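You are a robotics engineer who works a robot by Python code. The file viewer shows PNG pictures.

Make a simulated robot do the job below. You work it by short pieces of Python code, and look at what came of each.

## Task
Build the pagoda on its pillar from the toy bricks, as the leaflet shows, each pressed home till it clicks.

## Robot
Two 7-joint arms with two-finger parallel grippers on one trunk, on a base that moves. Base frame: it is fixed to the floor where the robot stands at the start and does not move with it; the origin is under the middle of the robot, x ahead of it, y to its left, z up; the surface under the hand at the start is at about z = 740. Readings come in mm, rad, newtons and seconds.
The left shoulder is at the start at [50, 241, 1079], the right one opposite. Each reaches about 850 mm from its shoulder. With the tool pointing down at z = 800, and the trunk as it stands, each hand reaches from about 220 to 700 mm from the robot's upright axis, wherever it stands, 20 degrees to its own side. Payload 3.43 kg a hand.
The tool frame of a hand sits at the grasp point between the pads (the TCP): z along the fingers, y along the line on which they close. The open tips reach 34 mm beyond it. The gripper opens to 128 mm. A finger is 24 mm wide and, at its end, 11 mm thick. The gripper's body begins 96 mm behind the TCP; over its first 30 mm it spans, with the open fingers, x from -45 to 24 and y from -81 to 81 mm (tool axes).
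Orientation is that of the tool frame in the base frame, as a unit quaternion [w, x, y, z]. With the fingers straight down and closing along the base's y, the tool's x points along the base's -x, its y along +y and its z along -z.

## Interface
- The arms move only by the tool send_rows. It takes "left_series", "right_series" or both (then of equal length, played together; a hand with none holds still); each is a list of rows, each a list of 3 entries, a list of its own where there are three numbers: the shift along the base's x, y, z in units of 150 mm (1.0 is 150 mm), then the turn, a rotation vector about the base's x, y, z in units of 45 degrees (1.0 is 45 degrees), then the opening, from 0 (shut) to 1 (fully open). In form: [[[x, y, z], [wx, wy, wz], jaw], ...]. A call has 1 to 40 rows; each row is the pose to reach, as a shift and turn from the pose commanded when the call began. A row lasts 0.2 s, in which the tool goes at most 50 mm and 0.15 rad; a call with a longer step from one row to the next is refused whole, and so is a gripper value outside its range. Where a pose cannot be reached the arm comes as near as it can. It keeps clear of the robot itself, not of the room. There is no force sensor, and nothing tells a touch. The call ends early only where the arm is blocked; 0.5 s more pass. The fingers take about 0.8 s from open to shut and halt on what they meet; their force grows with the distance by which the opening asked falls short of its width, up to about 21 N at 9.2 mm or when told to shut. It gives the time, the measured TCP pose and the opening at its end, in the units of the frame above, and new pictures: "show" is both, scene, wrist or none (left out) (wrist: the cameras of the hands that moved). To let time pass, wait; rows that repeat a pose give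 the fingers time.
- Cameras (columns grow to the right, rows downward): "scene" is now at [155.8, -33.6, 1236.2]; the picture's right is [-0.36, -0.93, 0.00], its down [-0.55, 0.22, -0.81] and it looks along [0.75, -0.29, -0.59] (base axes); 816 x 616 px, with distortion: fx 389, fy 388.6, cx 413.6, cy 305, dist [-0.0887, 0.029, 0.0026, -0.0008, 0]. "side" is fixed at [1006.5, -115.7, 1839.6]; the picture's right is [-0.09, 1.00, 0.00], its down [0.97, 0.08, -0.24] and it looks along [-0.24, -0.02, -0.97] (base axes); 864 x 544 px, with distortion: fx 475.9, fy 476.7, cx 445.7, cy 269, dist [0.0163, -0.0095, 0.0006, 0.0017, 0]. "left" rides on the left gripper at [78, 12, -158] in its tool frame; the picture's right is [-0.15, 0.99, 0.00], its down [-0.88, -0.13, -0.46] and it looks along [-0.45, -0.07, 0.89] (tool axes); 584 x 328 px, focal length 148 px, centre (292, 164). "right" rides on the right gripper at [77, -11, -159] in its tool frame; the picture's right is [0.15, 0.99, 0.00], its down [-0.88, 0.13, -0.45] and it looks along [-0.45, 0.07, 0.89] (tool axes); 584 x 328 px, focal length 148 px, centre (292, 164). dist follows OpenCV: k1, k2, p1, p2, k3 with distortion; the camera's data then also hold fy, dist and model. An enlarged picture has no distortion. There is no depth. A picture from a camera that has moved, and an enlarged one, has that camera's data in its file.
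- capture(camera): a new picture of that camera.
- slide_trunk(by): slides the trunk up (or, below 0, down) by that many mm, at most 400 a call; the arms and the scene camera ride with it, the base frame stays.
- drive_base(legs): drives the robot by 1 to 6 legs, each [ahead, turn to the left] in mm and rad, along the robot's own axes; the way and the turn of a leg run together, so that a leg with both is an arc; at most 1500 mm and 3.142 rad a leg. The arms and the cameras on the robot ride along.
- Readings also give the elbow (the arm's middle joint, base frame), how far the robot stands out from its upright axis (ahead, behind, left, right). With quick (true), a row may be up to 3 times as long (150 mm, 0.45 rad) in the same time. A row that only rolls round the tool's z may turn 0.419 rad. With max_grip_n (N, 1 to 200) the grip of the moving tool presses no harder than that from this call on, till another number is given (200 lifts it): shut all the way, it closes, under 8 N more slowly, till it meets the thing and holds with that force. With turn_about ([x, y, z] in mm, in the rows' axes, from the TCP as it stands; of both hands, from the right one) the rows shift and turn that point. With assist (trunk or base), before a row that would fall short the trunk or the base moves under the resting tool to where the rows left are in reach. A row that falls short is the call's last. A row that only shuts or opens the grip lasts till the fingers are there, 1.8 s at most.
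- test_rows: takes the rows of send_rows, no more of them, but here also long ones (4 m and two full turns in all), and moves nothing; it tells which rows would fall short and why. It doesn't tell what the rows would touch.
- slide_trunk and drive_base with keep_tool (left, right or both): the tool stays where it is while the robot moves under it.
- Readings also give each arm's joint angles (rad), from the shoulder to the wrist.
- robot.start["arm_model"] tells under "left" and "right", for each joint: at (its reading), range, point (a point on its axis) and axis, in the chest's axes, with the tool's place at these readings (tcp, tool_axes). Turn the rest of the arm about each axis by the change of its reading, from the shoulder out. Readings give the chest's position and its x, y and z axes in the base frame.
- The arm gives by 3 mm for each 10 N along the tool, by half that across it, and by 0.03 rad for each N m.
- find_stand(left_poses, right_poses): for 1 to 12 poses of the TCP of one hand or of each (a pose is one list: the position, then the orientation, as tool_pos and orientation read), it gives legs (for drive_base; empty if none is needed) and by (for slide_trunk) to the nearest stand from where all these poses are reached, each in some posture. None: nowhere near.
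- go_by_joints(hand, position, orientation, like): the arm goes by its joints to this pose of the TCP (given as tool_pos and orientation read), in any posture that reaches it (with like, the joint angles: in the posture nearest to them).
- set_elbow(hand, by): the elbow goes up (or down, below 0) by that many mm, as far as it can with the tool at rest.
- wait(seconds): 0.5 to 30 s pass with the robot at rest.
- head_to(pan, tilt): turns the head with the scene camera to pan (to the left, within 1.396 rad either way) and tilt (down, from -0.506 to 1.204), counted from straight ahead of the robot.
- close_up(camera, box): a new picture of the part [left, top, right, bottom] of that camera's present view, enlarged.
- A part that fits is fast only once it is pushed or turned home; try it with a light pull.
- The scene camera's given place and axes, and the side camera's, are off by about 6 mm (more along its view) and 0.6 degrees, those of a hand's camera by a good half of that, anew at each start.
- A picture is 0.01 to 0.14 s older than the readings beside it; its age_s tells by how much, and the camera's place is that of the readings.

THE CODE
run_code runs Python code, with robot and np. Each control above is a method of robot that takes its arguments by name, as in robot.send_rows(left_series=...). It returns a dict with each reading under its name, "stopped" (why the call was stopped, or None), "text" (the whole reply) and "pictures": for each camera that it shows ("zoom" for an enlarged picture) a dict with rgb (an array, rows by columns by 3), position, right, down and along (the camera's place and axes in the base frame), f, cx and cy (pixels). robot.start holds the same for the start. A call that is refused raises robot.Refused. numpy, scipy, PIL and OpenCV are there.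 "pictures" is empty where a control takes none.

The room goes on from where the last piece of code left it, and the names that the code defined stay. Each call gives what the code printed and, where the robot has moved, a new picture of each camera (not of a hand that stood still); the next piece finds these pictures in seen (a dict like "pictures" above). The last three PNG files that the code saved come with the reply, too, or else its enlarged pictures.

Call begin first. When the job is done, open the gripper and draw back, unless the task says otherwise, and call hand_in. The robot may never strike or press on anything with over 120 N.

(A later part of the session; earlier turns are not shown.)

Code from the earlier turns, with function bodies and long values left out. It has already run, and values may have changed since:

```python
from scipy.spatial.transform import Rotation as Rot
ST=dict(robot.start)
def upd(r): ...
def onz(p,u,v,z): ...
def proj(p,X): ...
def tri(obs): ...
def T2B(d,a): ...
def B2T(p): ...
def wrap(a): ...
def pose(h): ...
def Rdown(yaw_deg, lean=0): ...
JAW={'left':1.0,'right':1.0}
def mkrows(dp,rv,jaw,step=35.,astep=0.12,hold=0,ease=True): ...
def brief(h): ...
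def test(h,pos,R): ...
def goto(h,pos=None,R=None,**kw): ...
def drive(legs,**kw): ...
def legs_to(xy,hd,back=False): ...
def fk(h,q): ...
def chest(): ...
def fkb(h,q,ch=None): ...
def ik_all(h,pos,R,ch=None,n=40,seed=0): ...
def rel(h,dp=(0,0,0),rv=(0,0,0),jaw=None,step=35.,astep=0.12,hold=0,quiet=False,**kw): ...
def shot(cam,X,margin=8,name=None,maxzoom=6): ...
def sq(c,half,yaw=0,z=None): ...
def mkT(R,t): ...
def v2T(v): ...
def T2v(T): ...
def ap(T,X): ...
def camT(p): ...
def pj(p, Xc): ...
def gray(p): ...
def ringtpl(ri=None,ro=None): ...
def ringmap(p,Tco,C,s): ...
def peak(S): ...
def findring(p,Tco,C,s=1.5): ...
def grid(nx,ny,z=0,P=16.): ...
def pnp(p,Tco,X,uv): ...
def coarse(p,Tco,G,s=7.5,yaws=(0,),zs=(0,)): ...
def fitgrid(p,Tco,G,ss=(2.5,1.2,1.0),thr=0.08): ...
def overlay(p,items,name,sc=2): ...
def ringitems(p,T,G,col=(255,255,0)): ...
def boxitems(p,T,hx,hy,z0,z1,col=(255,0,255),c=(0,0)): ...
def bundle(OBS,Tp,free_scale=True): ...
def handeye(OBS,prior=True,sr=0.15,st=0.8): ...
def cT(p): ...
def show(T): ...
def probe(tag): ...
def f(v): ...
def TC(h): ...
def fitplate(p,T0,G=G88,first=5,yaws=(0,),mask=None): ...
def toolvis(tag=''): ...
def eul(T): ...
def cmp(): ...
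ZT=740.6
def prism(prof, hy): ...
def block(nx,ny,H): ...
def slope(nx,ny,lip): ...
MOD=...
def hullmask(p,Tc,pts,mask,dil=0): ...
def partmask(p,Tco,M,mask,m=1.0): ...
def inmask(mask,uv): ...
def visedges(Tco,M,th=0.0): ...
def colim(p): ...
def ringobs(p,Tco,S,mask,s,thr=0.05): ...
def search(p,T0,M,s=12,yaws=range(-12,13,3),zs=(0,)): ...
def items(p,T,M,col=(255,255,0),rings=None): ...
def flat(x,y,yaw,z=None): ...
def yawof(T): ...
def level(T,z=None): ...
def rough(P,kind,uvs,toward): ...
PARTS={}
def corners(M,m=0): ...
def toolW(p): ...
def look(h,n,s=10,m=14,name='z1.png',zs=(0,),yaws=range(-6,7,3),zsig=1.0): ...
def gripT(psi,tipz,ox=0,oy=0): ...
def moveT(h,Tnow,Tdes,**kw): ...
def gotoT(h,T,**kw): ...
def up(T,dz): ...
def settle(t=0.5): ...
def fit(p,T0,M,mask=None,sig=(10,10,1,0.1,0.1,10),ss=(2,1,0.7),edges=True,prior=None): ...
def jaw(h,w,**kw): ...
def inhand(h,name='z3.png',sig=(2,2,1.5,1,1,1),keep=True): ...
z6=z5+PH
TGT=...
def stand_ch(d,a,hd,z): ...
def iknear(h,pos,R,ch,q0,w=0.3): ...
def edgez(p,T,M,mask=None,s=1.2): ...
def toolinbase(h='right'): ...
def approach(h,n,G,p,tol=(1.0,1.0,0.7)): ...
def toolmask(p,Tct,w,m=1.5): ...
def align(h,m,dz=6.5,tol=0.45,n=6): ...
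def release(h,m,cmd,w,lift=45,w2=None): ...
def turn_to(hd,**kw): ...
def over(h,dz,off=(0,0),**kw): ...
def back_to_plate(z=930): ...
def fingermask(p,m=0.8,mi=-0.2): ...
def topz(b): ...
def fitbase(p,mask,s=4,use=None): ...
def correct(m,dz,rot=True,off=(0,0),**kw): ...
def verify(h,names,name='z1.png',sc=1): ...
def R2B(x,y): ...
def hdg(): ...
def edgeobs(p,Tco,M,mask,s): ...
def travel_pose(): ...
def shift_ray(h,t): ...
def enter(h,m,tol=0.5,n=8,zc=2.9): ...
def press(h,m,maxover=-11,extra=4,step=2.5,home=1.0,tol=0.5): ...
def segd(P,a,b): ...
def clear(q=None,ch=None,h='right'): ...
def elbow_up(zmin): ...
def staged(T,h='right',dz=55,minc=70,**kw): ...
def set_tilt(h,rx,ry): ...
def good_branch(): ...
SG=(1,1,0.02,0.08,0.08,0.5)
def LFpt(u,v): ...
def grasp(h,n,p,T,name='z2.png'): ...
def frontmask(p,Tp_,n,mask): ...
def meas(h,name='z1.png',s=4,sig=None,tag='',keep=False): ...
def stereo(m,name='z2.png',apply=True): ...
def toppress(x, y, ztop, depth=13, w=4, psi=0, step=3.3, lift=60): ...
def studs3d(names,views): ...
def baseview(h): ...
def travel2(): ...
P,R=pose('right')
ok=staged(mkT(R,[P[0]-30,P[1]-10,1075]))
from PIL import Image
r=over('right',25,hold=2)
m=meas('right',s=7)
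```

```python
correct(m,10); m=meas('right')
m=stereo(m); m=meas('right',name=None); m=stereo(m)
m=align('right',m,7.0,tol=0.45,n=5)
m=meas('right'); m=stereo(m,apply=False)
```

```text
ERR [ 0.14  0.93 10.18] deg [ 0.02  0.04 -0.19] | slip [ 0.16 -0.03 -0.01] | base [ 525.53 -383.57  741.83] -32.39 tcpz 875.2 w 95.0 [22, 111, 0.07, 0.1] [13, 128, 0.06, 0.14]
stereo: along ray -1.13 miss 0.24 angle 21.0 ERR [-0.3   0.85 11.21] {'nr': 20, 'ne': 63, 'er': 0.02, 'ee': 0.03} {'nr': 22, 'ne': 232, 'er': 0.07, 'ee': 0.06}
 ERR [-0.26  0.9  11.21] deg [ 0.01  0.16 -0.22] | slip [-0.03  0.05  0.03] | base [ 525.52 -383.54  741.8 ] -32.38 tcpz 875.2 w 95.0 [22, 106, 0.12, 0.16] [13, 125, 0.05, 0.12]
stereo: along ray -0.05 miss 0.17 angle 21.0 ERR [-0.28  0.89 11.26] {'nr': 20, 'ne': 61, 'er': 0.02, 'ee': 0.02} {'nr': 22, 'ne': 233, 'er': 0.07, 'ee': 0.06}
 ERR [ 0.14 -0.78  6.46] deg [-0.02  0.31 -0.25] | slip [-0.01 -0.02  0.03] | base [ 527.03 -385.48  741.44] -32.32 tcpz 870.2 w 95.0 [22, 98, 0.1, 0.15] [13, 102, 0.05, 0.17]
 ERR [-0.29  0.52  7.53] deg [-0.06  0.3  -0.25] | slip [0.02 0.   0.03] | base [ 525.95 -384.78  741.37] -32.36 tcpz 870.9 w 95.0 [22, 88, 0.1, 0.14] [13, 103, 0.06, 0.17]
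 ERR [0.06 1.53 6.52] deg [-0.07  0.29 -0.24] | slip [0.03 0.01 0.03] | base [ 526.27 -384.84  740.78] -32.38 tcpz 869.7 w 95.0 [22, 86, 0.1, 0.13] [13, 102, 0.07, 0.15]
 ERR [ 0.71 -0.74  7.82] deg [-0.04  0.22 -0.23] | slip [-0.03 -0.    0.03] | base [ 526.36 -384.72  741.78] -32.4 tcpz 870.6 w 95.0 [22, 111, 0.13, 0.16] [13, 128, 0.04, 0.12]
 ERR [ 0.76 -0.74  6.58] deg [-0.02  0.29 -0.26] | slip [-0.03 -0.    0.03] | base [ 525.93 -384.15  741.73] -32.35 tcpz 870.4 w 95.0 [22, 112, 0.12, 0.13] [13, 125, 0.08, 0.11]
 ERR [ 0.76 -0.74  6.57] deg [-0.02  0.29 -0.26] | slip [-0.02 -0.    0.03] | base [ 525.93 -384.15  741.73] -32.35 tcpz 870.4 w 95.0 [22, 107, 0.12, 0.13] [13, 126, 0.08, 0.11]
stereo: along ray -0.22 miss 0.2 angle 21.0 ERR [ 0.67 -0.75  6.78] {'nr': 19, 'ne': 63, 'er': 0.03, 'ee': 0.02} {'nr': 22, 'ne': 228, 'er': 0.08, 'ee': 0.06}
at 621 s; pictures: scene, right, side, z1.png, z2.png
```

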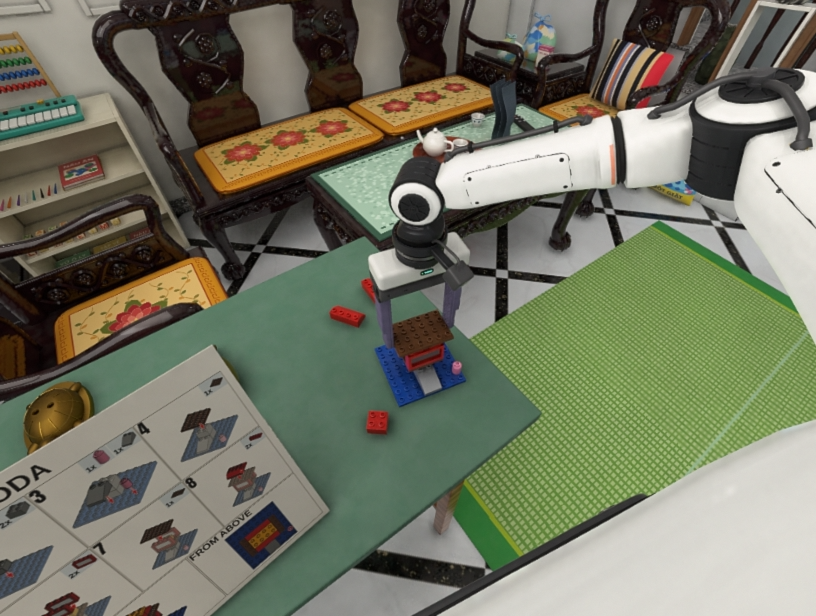

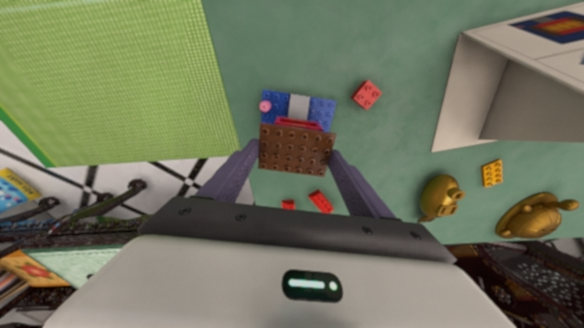

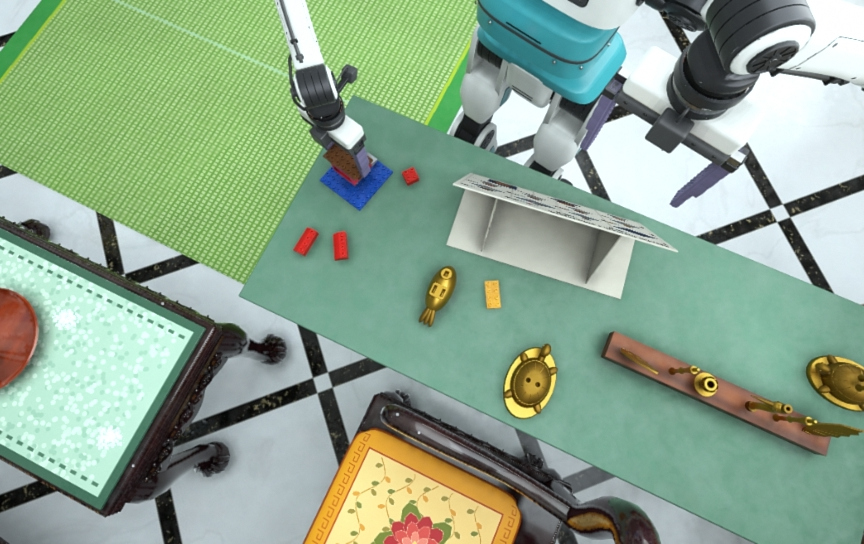

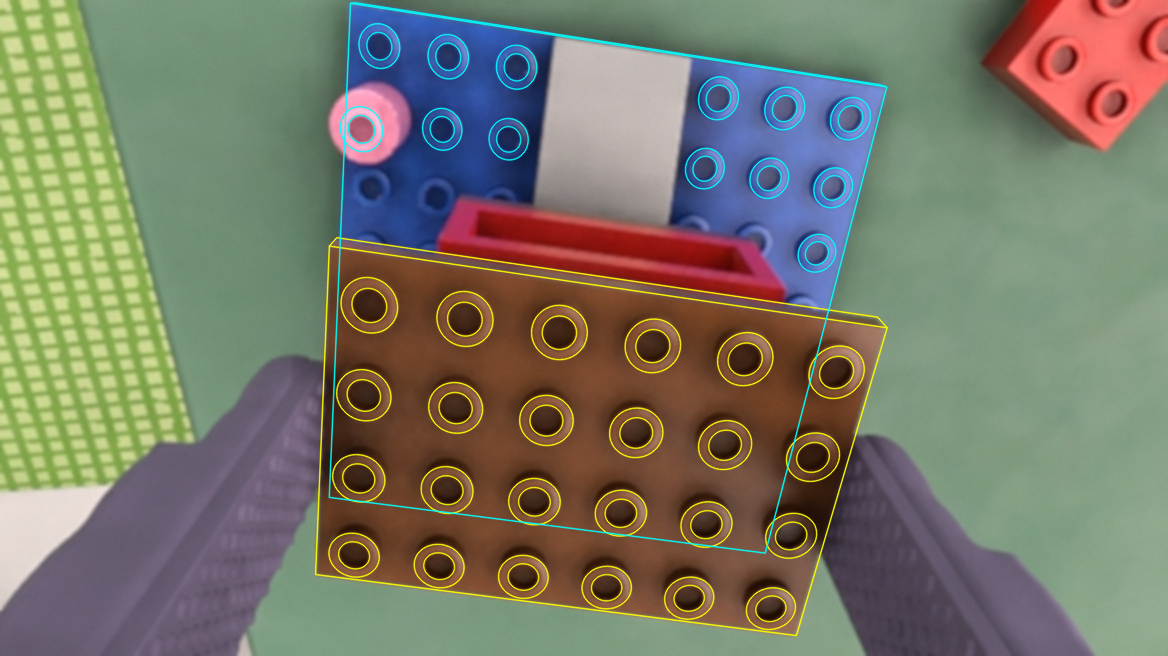

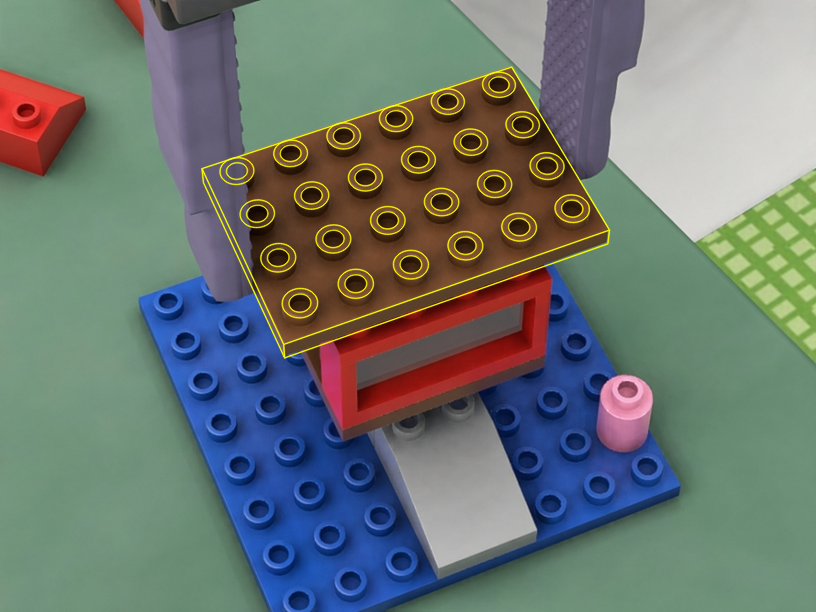

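```python
m,ok=enter('right',m,tol=0.5,n=10); print(ok)
m=meas('right'); m=stereo(m,apply=False)
```

```text
entry ERR [ 0.38 -0.44  4.42] deg [-0.12  0.12 -0.27] | slip [ 0.07 -0.04  0.02] | base [ 526.05 -384.37  741.6 ] -32.33 tcpz 867.7 w 95.0 [22, 87, 0.09, 0.26] [13, 100, 0.06, 0.17]
lifted ERR [-1.39  0.39  6.29] deg [-0.14  0.25 -0.24] | slip [ 0.01 -0.01  0.03] | base [ 526.27 -384.58  740.51] -32.39 tcpz 868.7 w 95.0 [22, 84, 0.1, 0.25] [13, 96, 0.05, 0.16]
 ERR [ 0.56 -0.5   4.99] deg [-0.02  0.31 -0.23] | slip [0.01 0.   0.03] | base [ 525.35 -383.61  741.77] -32.41 tcpz 869.7 w 95.0 [22, 92, 0.1, 0.13] [13, 101, 0.05, 0.17]
entry ERR [-0.03  1.44  4.12] deg [-0.06  0.25 -0.24] | slip [ 0.07 -0.02  0.02] | base [ 525.27 -383.71  741.42] -32.34 tcpz 867.5 w 95.0 [22, 88, 0.08, 0.31] [13, 100, 0.05, 0.15]
lifted ERR [-0.95 -0.3   6.3 ] deg [-0.13  0.27 -0.24] | slip [ 0.05 -0.02  0.02] | base [ 525.43 -385.32  741.66] -32.43 tcpz 870.0 w 95.0 [22, 103, 0.08, 0.3] [13, 96, 0.06, 0.18]
entry ERR [0.66 0.21 4.39] deg [-0.11  0.19 -0.24] | slip [ 0.   -0.01  0.03] | base [ 526.34 -385.28  740.62] -32.35 tcpz 868.2 w 95.0 [22, 92, 0.1, 0.14] [13, 101, 0.06, 0.16]
lifted ERR [0.4  0.08 5.97] deg [-0.12  0.19 -0.27] | slip [-0.01 -0.    0.03] | base [ 526.84 -384.42  742.02] -32.4 tcpz 868.4 w 95.0 [22, 96, 0.11, 0.13] [13, 99, 0.05, 0.17]
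entry ERR [ 0.09 -0.7   4.34] deg [-0.12  0.16 -0.24] | slip [ 0.08 -0.02  0.02] | base [ 526.46 -384.64  740.23] -32.41 tcpz 868.0 w 95.0 [22, 89, 0.09, 0.29] [13, 98, 0.05, 0.19]
lifted ERR [0.   0.14 7.49] deg [-0.14  0.21 -0.23] | slip [ 0.01 -0.    0.03] | base [ 525.53 -385.2   740.67] -32.37 tcpz 871.0 w 95.0 [22, 90, 0.1, 0.13] [13, 101, 0.05, 0.18]
entry ERR [-0.1  -0.05  3.73] deg [-0.04  0.28 -0.04] | slip [ 0.08 -0.01  0.02] | base [ 526.71 -383.8   741.92] -32.67 tcpz 866.5 w 95.0 [22, 91, 0.08, 0.34] [13, 96, 0.05, 0.14]
True
 ERR [-0.1  -0.05  3.73] deg [-0.04  0.28 -0.04] | slip [ 0.08 -0.01  0.02] | base [ 526.71 -383.79  741.92] -32.66 tcpz 866.5 w 95.0 [22, 91, 0.08, 0.35] [13, 97, 0.05, 0.15]
stereo: along ray -0.39 miss 0.32 angle 21.0 ERR [-0.25 -0.08  4.09] {'nr': 20, 'ne': 62, 'er': 0.03, 'ee': 0.03} {'nr': 22, 'ne': 198, 'er': 0.04, 'ee': 0.05}
at 633 s; pictures: scene, right, side, z1.png, z2.png
```

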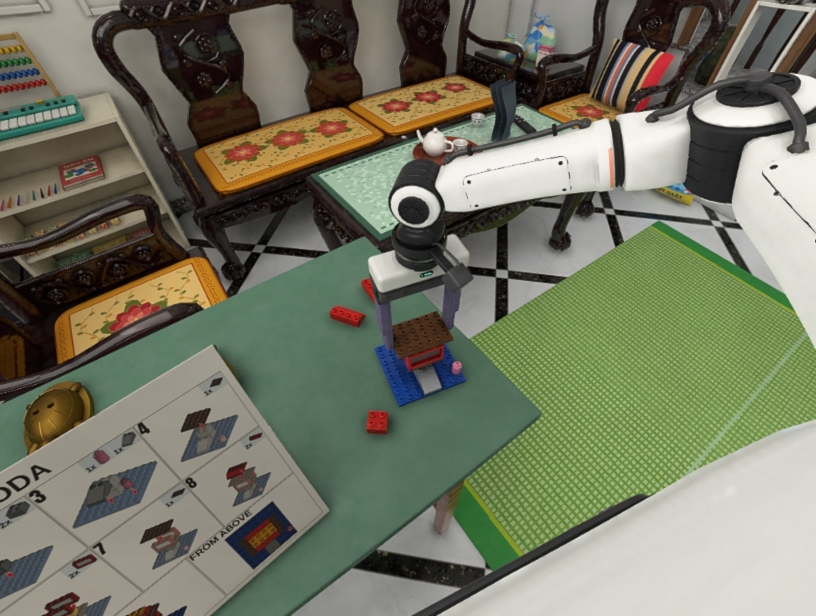

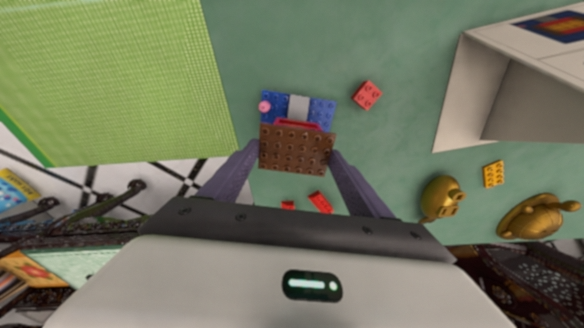

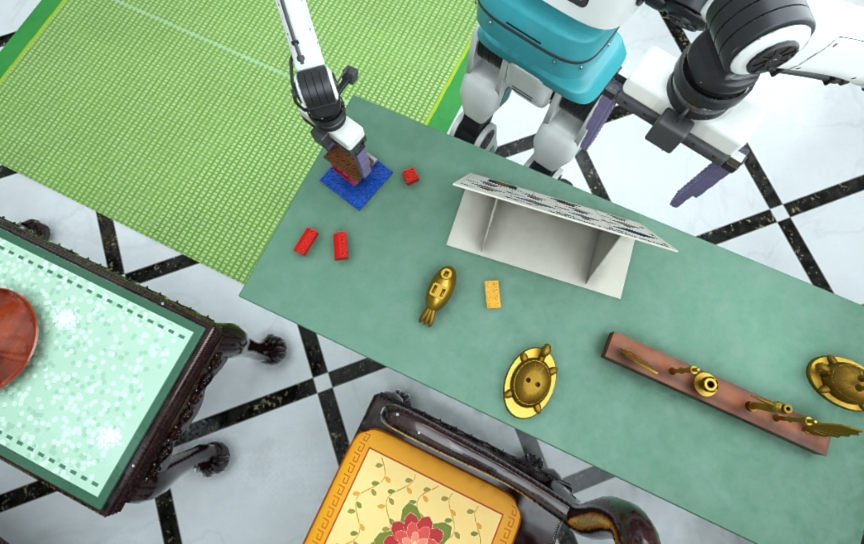

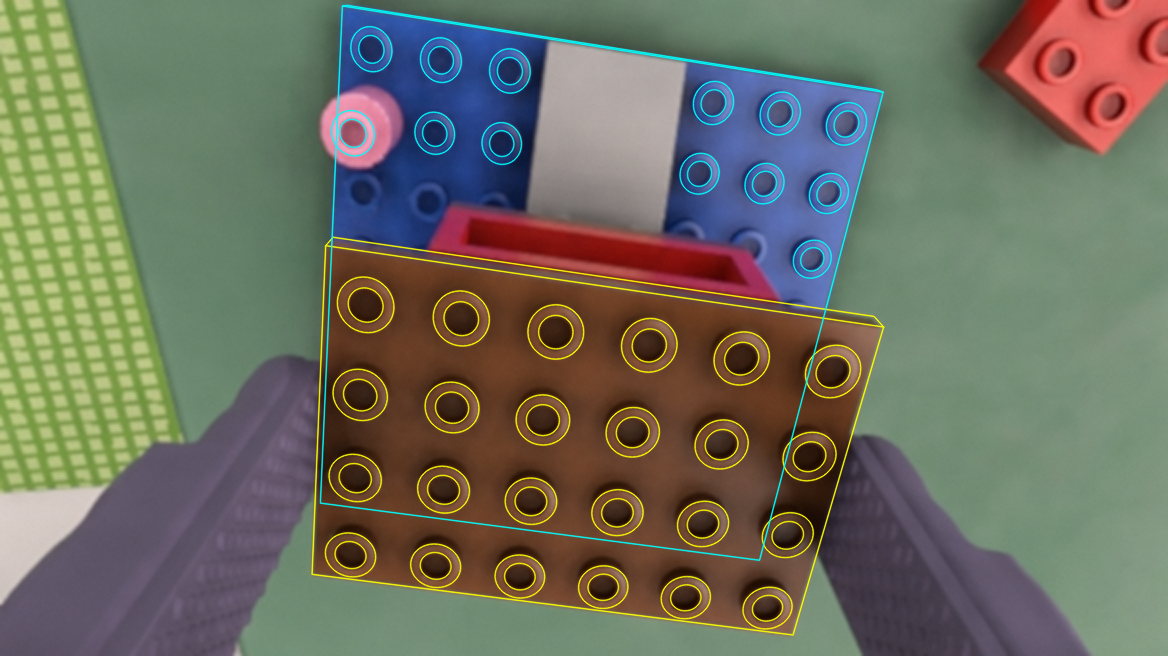

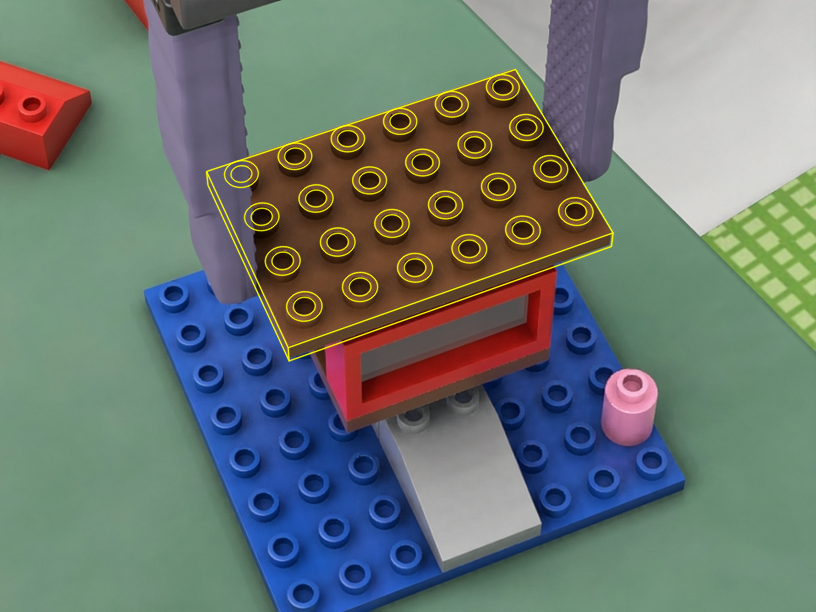

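```python
def press2(h,m,cmd,maxover=-14,extra=3,step=2.5,home=1.0):
    while cmd-step>=maxover and m['E'][2,3]>home:
        r=rel(h,[0,0,-step],hold=2,quiet=True); cmd-=step; settle(); m=meas(h,sig=SG,name=None,tag=f'cmd {cmd:.1f}')
        if r['stopped']: return m,cmd
        if np.linalg.norm(m['E'][:2,3])>0.9 or np.abs(eul(m['E'])).max()>1.5: print('drifted'); return m,cmd
    if m['E'][2,3]<=home and extra:
        r=rel(h,[0,0,-extra],hold=2,quiet=True); cmd-=extra; settle(); m=meas(h,sig=SG,tag=f'cmd {cmd:.1f}')
    return m,cmd
print(SG)
m,cmd=press2('right',m,2.9,maxover=-13)
m=meas('right'); m=stereo(m,apply=False)
```

```text
(1, 1, 0.02, 0.08, 0.08, 0.5)
cmd 0.4 ERR [-0.03 -0.03  3.49] deg [-0.06  0.28 -0.08] | slip [ 0.05 -0.01  0.02] | base [ 526.74 -383.73  741.98] -32.67 tcpz 866.2 w 95.0 [22, 95, 0.09, 0.31] [13, 94, 0.05, 0.15]
cmd -2.1 ERR [-0.37  0.11  3.36] deg [-0.11  0.07 -0.06] | slip [ 0.06 -0.01  0.02] | base [ 526.83 -385.51  740.97] -32.54 tcpz 866.0 w 95.0 [22, 92, 0.08, 0.32] [13, 97, 0.04, 0.15]
cmd -4.6 ERR [-0.27  0.11  3.03] deg [-0.11  0.17 -0.06] | slip [ 0.07 -0.03  0.02] | base [ 526.82 -385.42  741.06] -32.53 tcpz 866.4 w 95.0 [22, 94, 0.08, 0.32] [13, 96, 0.05, 0.16]
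cmd -7.1 ERR [-0.12  0.14  2.73] deg [-0.18  0.3  -0.07] | slip [ 0.06 -0.03  0.02] | base [ 525.83 -383.76  740.42] -32.56 tcpz 866.1 w 95.0 [22, 99, 0.08, 0.31] [13, 96, 0.07, 0.17]
cmd -9.6 ERR [ 0.01  0.11 -0.02] deg [-0.22  0.2  -0.08] | slip [-0.04 -0.01  0.03] | base [ 526.17 -383.05  741.13] -32.44 tcpz 864.4 w 95.0 [22, 90, 0.08, 0.19] [13, 96, 0.07, 0.19]
cmd -12.6 ERR [ 0.13  0.16 -0.22] deg [-0.4  -0.05 -0.12] | slip [-0.11 -0.04  0.02] | base [ 525.46 -385.48  741.3 ] -32.56 tcpz 864.1 w 95.0 [22, 90, 0.06, 0.18] [13, 94, 0.06, 0.19]
 ERR [ 0.12  0.16 -0.23] deg [-0.4  -0.05 -0.12] | slip [-0.11 -0.04  0.02] | base [ 525.47 -385.49  741.3 ] -32.56 tcpz 864.1 w 95.0 [22, 91, 0.06, 0.18] [13, 95, 0.06, 0.19]
stereo: along ray -1.01 miss 0.18 angle 20.0 ERR [-0.28  0.09  0.69] {'nr': 19, 'ne': 59, 'er': 0.04, 'ee': 0.03} {'nr': 22, 'ne': 197, 'er': 0.04, 'ee': 0.05}
at 640 s; pictures: scene, right, side, z1.png, z2.png
```

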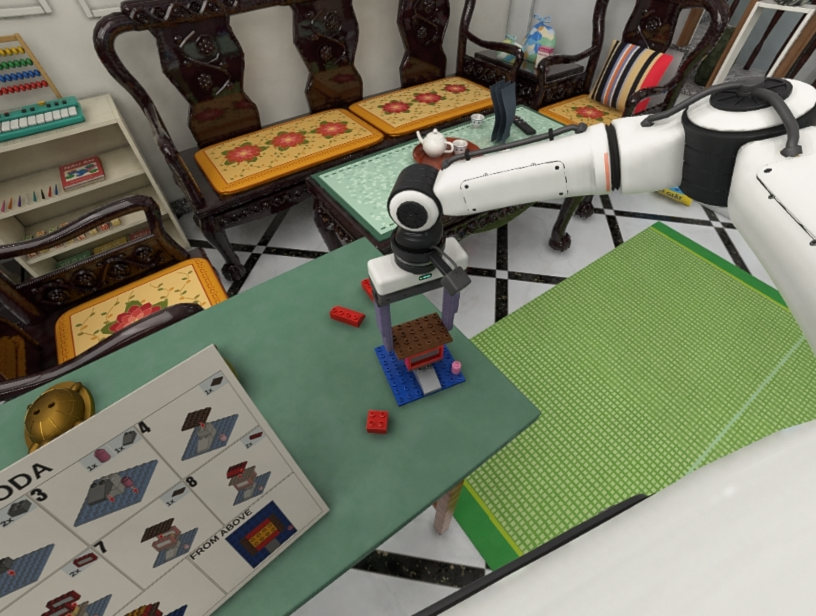

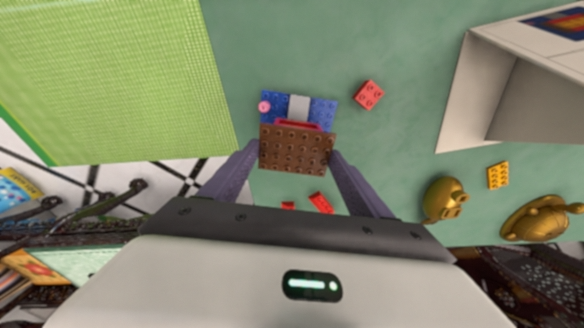

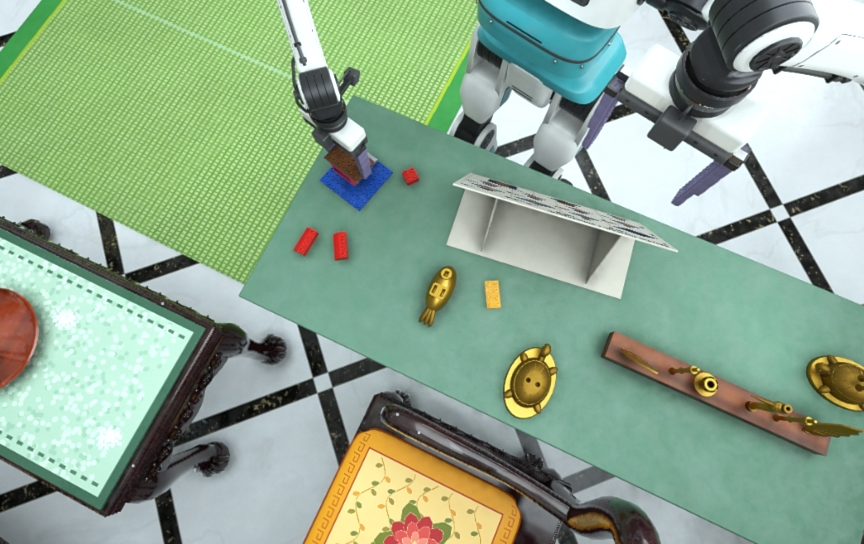

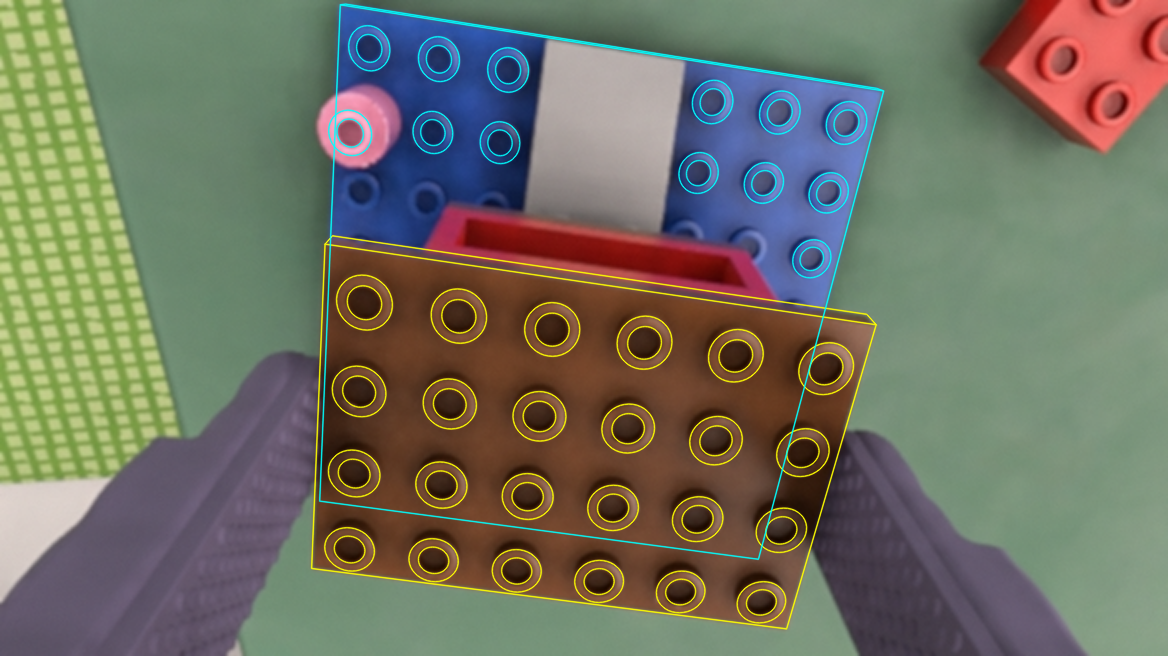

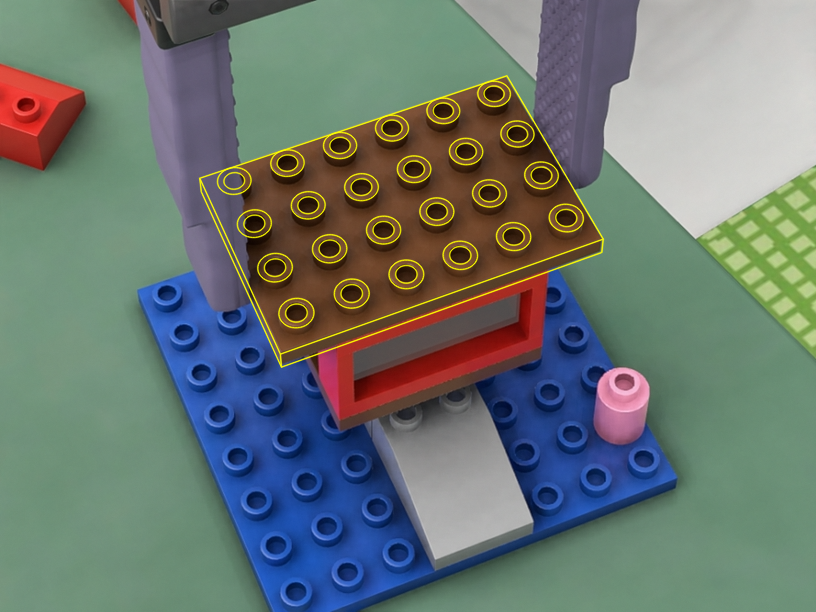

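```python
release('right',m,cmd,110,lift=60)
p,Tp_=verify('right',['br46'],'z1.png')
goto('right',np.r_[T2B(290,170),990],quiet=True); settle()
p,Tp_=verify('scene',['br46','win1','br44'],'z2.png')
```

```text
width 109.9 None
base [ 526.22 -383.45  740.4 ] eul [ -0.06  -0.01 -32.63] {'nr': 12, 'ne': 57, 'er': 0.06, 'ee': 0.12}
   br46 height over seat -0.32 {'nr': 24, 'ne': 102, 'er': 0.14, 'ee': 0.27} studs [0.7, 0.9, 0.6, 0.3, 0.0, -0.2, 0.4, 0.4, 0.4, 0.2, -0.1, -0.3, 0.1, 0.2, 0.1, -0.0, -0.1, -0.3, -0.1, -0.1, -0.1, -0.2, -0.3, -0.4]
base [ 526.34 -383.68  741.21] eul [  0.01   0.01 -32.49] {'nr': 24, 'ne': 103, 'er': 0.03, 'ee': 0.03}
   br46 height over seat 0.36 {'nr': 24, 'ne': 83, 'er': 0.06, 'ee': 0.11} studs [0.4, 0.5, 0.5, 0.6, 0.6, 0.7, 0.3, 0.4, 0.4, 0.5, 0.5, 0.6, 0.2, 0.3, 0.3, 0.4, 0.5, 0.5, 0.1, 0.2, 0.2, 0.3, 0.3, 0.4]
   win1 height over seat 0.0 {'nr': 0, 'ne': 31, 'er': None, 'ee': 0.13} studs []
   br44 height over seat -0.0 {'nr': 0, 'ne': 2, 'er': None, 'ee': 0.41} studs []
at 645 s; pictures: scene, right, side, z1.png, z2.png
```

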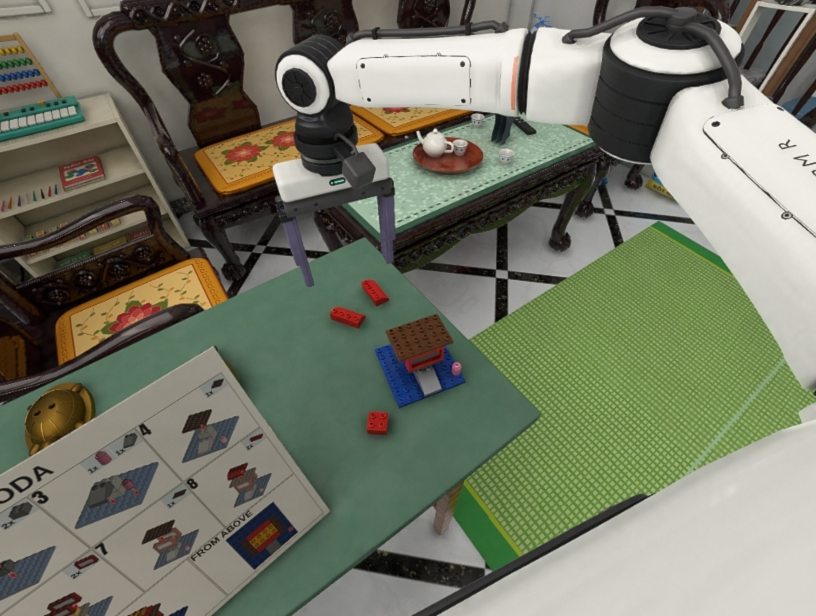

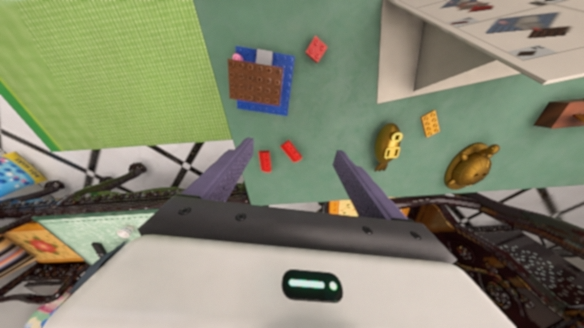

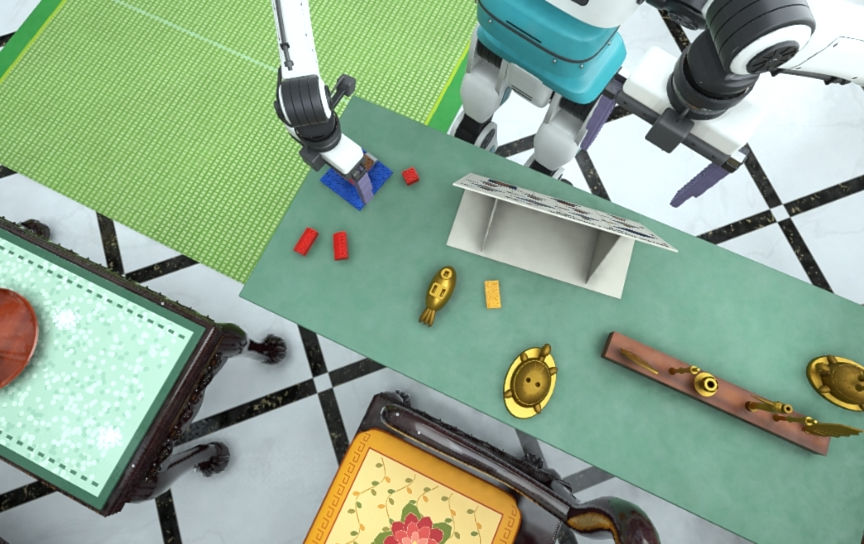

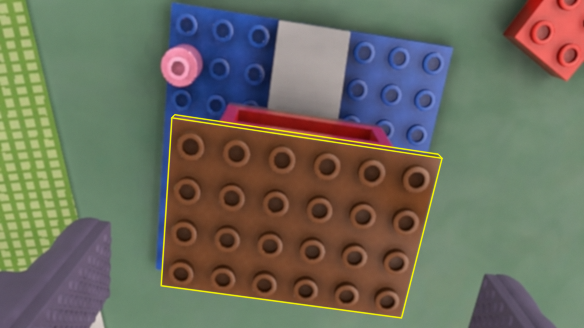

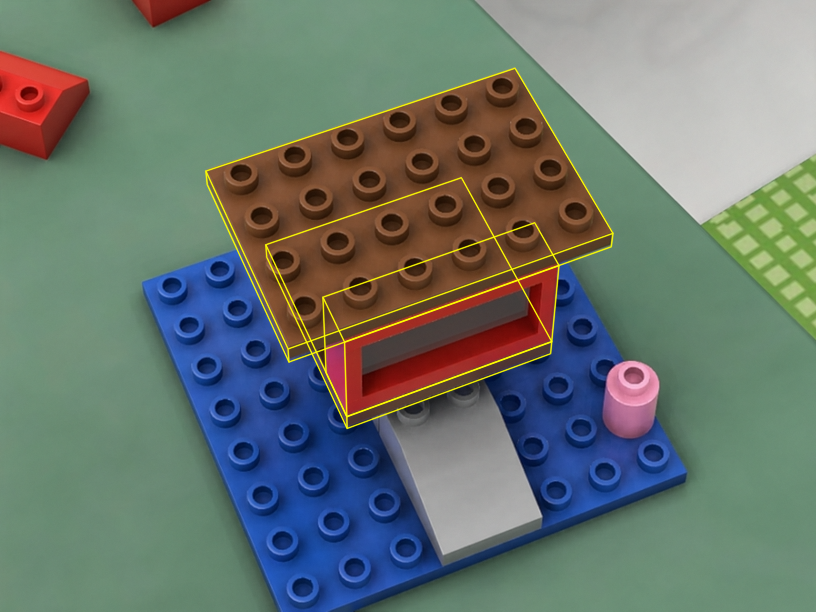

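```python
v=[baseview('scene'),baseview('right')]
o=studs3d(['br46'],v)
D_=o['br46']; S_=MOD['p46']['S']
A=np.c_[np.ones(len(D_)),S_[:len(D_),:2]]; print(np.linalg.lstsq(A,D_,rcond=None)[0].round(4))
print(MOD['rs'].keys(), MOD['rs']['S'], MOD['rs']['H'], [ (np.round(e[0],1),np.round(e[1],1)) for e in MOD['rs']['E']])
```

```text
scene {'nr': 24, 'ne': 103, 'er': 0.03, 'ee': 0.03}
right {'nr': 19, 'ne': 89, 'er': 0.06, 'ee': 0.04}
br46 mean [ 0.31 -0.19 -0.07] z each [-0.18 -0.05  0.01  0.1   0.16  0.23 -0.22 -0.12 -0.08  0.01  0.09  0.13 -0.24 -0.16 -0.1  -0.06  0.01  0.07 -0.37 -0.3  -0.22 -0.21 -0.15 -0.09]
[[ 0.31 -0.19 -0.07]
 [ 0.    0.   -0.01]
 [-0.   -0.    0.  ]]
dict_keys(['H', 'hx', 'hy', 'S', 'E']) [[  8.   -24.    23.45]
 [  8.    -8.    23.45]
 [  8.     8.    23.45]
 [  8.    24.    23.45]] 19.2 [(array([-15.8, -31.8,   0. ]), array([ 15.8, -31.8,   0. ])), (array([-15.8,  31.8,   0. ]), array([15.8, 31.8,  0. ])), (array([-15.8, -31.8,   0. ]), array([-15.8,  31.8,   0. ])), (array([ 15.8, -31.8,   0. ]), array([ 15.8, -31.8,  19.2])), (array([15.8, 31.8,  0. ]), array([15.8, 31.8, 19.2])), (array([ 15.8, -31.8,   0. ]), array([15.8, 31.8,  0. ])), (array([ 15.8, -31.8,  19.2]), array([  0. , -31.8,  19.2])), (array([15.8, 31.8, 19.2]), array([ 0. , 31.8, 19.2])), (array([ 15.8, -31.8,  19.2]), array([15.8, 31.8, 19.2])), (array([  0. , -31.8,  19.2]), array([-15.8, -31.8,   7.1])), (array([ 0. , 31.8, 19.2]), array([-15.8,  31.8,   7.1])), (array([  0. , -31.8,  19.2]), array([ 0. , 31.8, 19.2])), (array([-15.8, -31.8,   7.1]), array([-15.8, -31.8,   0. ])), (array([-15.8,  31.8,   7.1]), array([-15.8,  31.8,   0. ])), (array([-15.8, -31.8,   7.1]), array([-15.8,  31.8,   7.1]))]
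at 645 s; pictures: 1311_zoom.png, 1313_zoom.png
```

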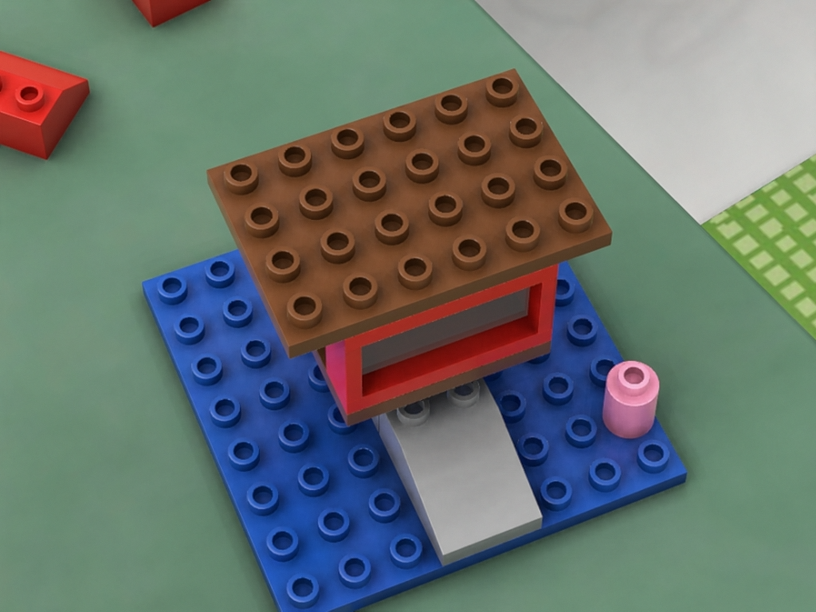

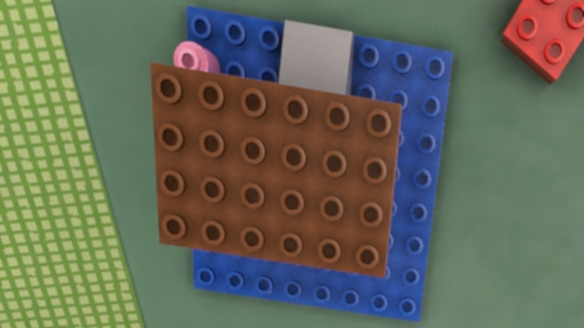

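```python
TGT['sl2']=flat(16,0,180,z6); TGT['sl1']=flat(-16,0,0,z6)
goto('right',np.r_[T2B(290,120),990],quiet=True)
print(ST['left_tool_pos'])
r=turn_to(10,keep_tool='right'); print(r['stopped'])
r=upd(robot.slide_trunk(by=-45,keep_tool='right')); print(r['stopped'],brief('right'),ST['left_tool_pos'])
upd(robot.head_to(pan=-0.62,tilt=0.85))
def tst(T):
    P,R=pose('right'); dp=T[:3,3]-P; rv=(Rot.from_matrix(T[:3,:3])*R.inv()).as_rotvec()
    print(robot.test_rows(right_series=mkrows(dp,rv,JAW['right'],35,0.12,0))['text'][:400])
tst(level(PARTS['sl2'],ZT)@gripT(180,7,2)); tst(level(PARTS['sl1'],ZT)@gripT(0,7,2))
print(ST['right_joint angles'],[j['range'] for j in robot.start['arm_model']['right']['joints']] if 'joints' in robot.start['arm_model']['right'] else robot.start['arm_model']['right'])
```

```text
[698.9, 104.7, 1265.2]
base [215.0, 40.4, -0.167] table coords [-232.77  405.08] hd rel 9.8 None 650.5
None
None right p=[ 610.9 -403.   992.4] yaw=-32.74 zaxis=[0.36 0.01] w=109.9 elbow=[322.7, -493.9, 1218.3] chestz=1176.0 stop=None [639.2, 281.9, 1219.8]
every row is in reach
every row is in reach
[1.876, 1.112, -1.806, 1.667, 1.705, -1.592, 0.946] {'at': [-0.38485, 2.31972, 0.69691, 1.90869, -0.86917, 1.50063, -2.42426], 'range': [[-1.15192, 2.96706], [-0.40143, 2.56563], [-2.56563, 2.56563], [0.03491, 2.51327], [-2.86234, 2.86234], [-2.00713, 2.00713], [-3.00197, 3.00197]], 'point': [[50.0, -176.8, 0.0], [50.0, -241.2, 0.0], [73.8, -309.3, 58.7], [147.0, -459.5, 198.6], [229.9, -407.5, 204.8], [383.4, -273.9, 190.6], [383.4, -273.9, 135.6]], 'axis': [[0.0, -1.0, 0.0], [-0.9269, 0.0, 0.3753], [0.2555, -0.7325, 0.631], [-0.3841, 0.522, 0.7615], [0.7524, 0.6551, -0.0696], [-0.6567, 0.7542, -0.0007], [0.0009, -0.0002, -1.0]], 'slides': [False, False, False, False, False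, False, False], 'tcp': [383.6, -273.9, -45.4], 'tool_axes': [[-1.0, 0.0009, -0.0009], [0.0009, 1.0, -0.0002], [0.0009, -0.0002, -1.0]]}
at 653 s; pictures: scene, right, left, side
```

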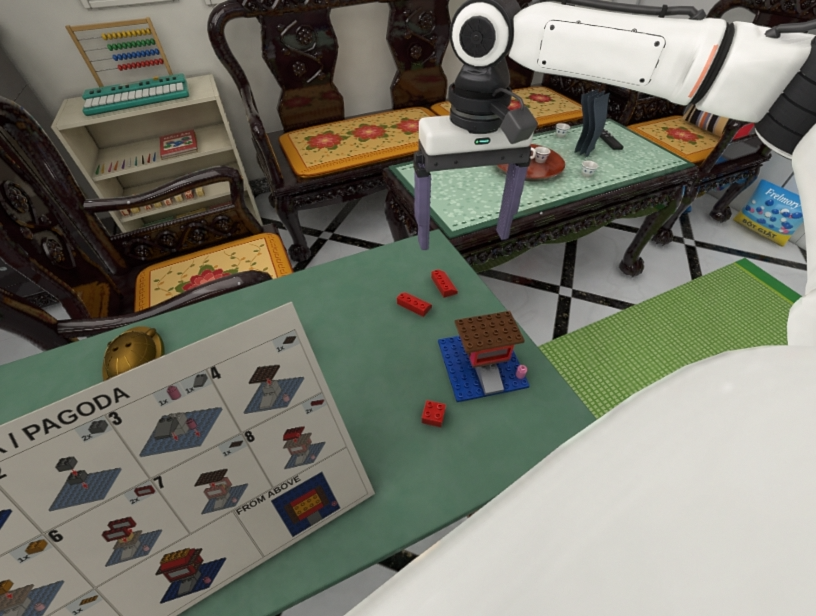

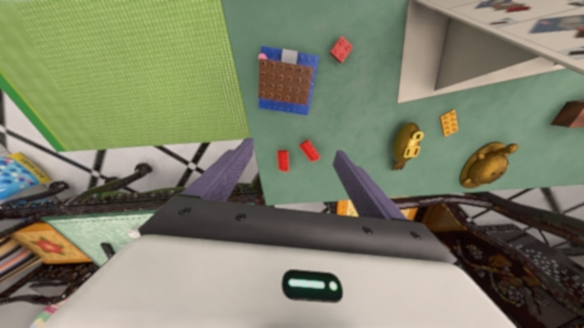

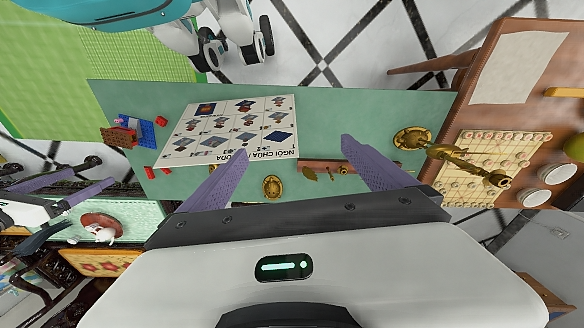

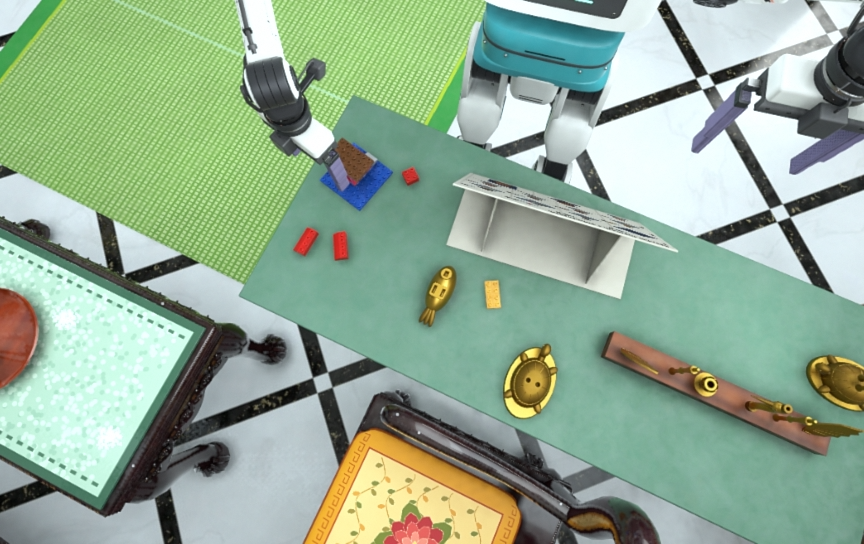

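```python
G=gripT(180,7,2)
Tg=level(PARTS['sl2'],ZT)@G
r=gotoT('right',up(Tg,170),jaw=84/128); assert not r['short']
r=gotoT('right',up(Tg,55),hold=2); assert not r['short']; settle()
p,T=look('right','sl2',s=10)
print(clear(),ST['right_joint angles'])
```

```text
right p=[ 711.6 -395.2  950.8] yaw=-78.23 zaxis=[-0.25  0.06] w=84.1 elbow=[416.3, -443.2, 1209.1] chestz=1178.6 stop=None
right p=[ 709.6 -397.2  835. ] yaw=-77.98 zaxis=[0.32 0.03] w=84.1 elbow=[424.3, -438.4, 1162.1] chestz=1183.5 stop=None
sl2 [ 707.72 -397.8   740.65] eul [  0.07   0.29 102.31] {'nr': 4, 'ne': 118, 'er': 0.15, 'ee': 0.1}
{'upper': 333, 'fore': 228, 'wrist': 213, 'body': 236, 'cam': 155, 'fing': 290} [1.494, 0.756, -1.831, 1.141, 1.651, -1.257, 1.578]
at 657 s; pictures: scene, right, side, z1.png
```

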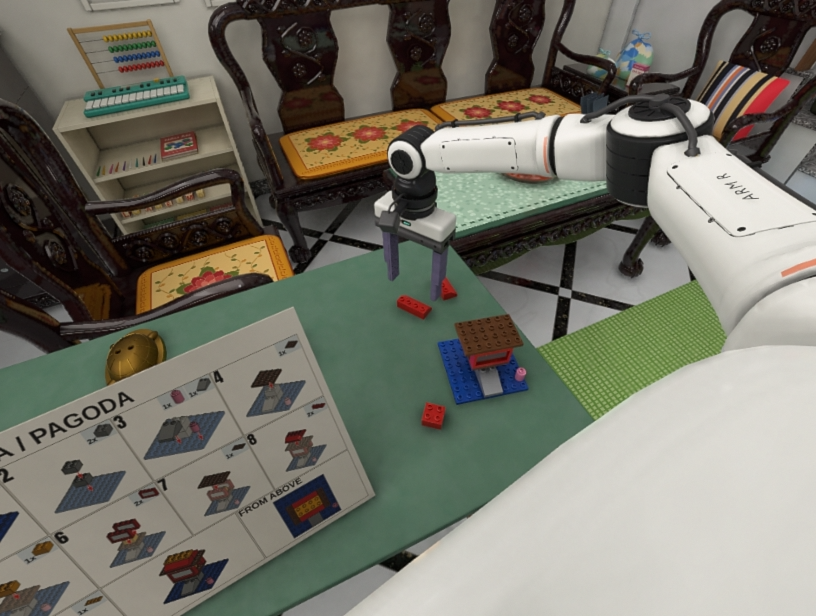

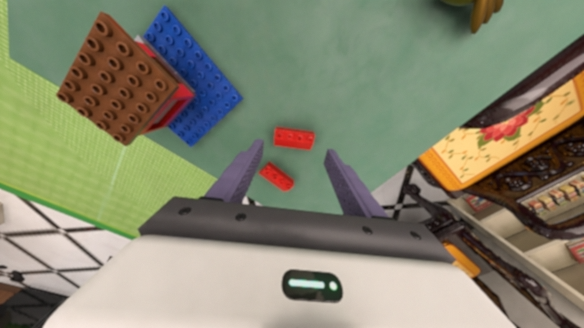

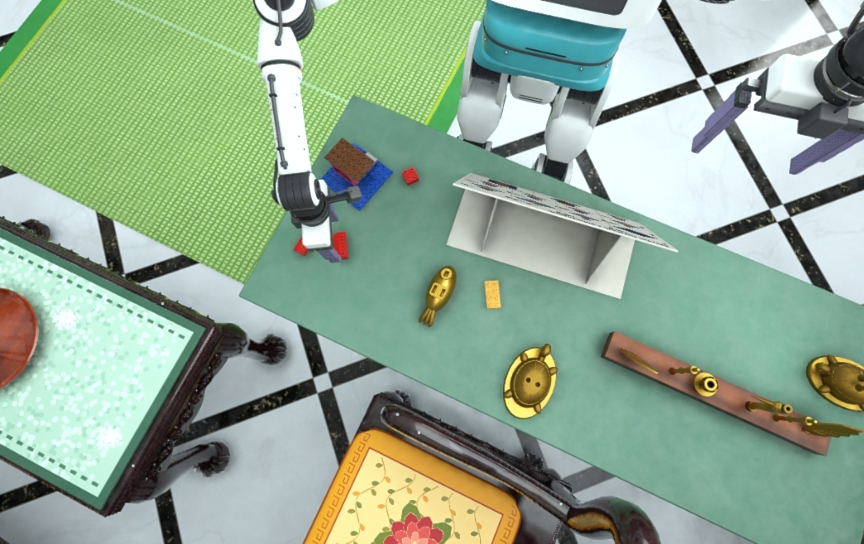

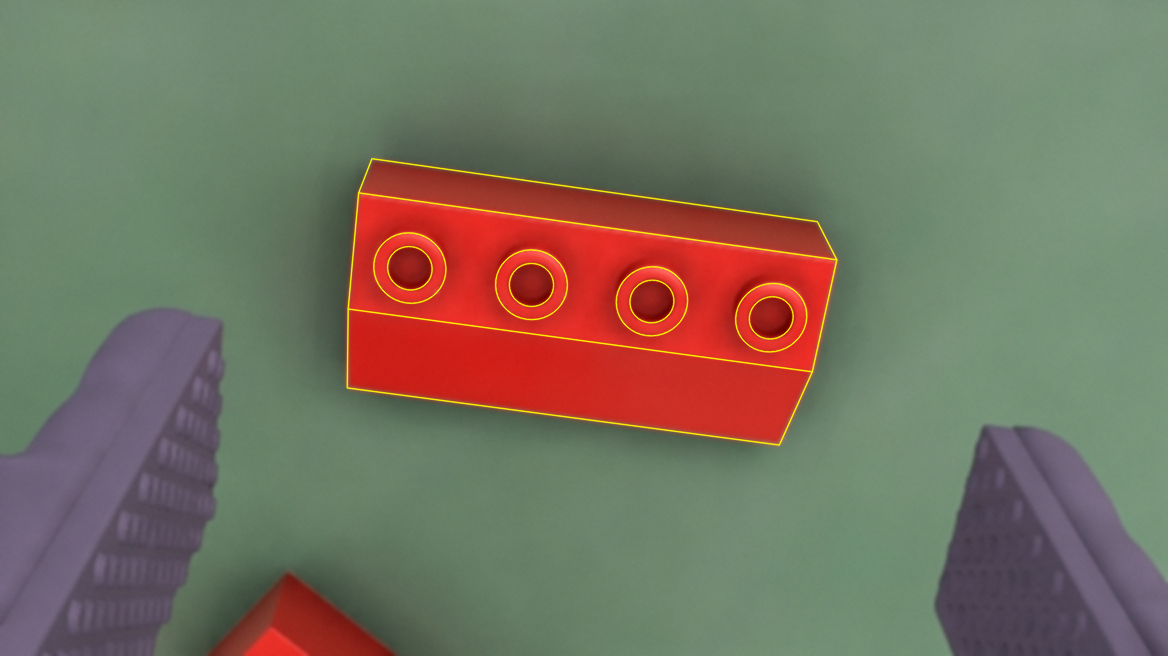

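```python
p,T=approach('right','sl2',G,p,tol=(0.9,1,0.7))
grasp('right','sl2',p,T)
rel('right',[0,0,20],step=10,quiet=True); settle()
q,T1=inhand('right',sig=(1,1,0.3,0.05,0.05,0.5))
```

```text
sl2 [ 708.82 -398.08  740.74] eul [  0.03   0.3  102.23] {'nr': 4, 'ne': 127, 'er': 0.15, 'ee': 0.06}
  grip err (tool axes) [  0.38  -0.17 -14.23] eul [-0.11 -0.03 -0.16]
sl2 [ 706.98 -397.44  740.75] eul [  0.04   0.28 102.24] {'nr': 4, 'ne': 122, 'er': 0.17, 'ee': 0.06}
  grip err (tool axes) [-0.46 -0.28 -0.12] eul [-0.02  0.01 -0.14]
width 62.6 None
in tool [-1.19  0.26 41.22] eul [179.75   0.5    0.14] {'nr': 3, 'ne': 94, 'er': 0.23, 'ee': 0.12} w 62.6
in tool [-1.32  0.3  41.52] eul [179.76   0.48   0.04] {'nr': 3, 'ne': 90, 'er': 0.25, 'ee': 0.04} w 62.6
at 664 s; pictures: scene, right, side, z1.png, z2.png, z3.png
```

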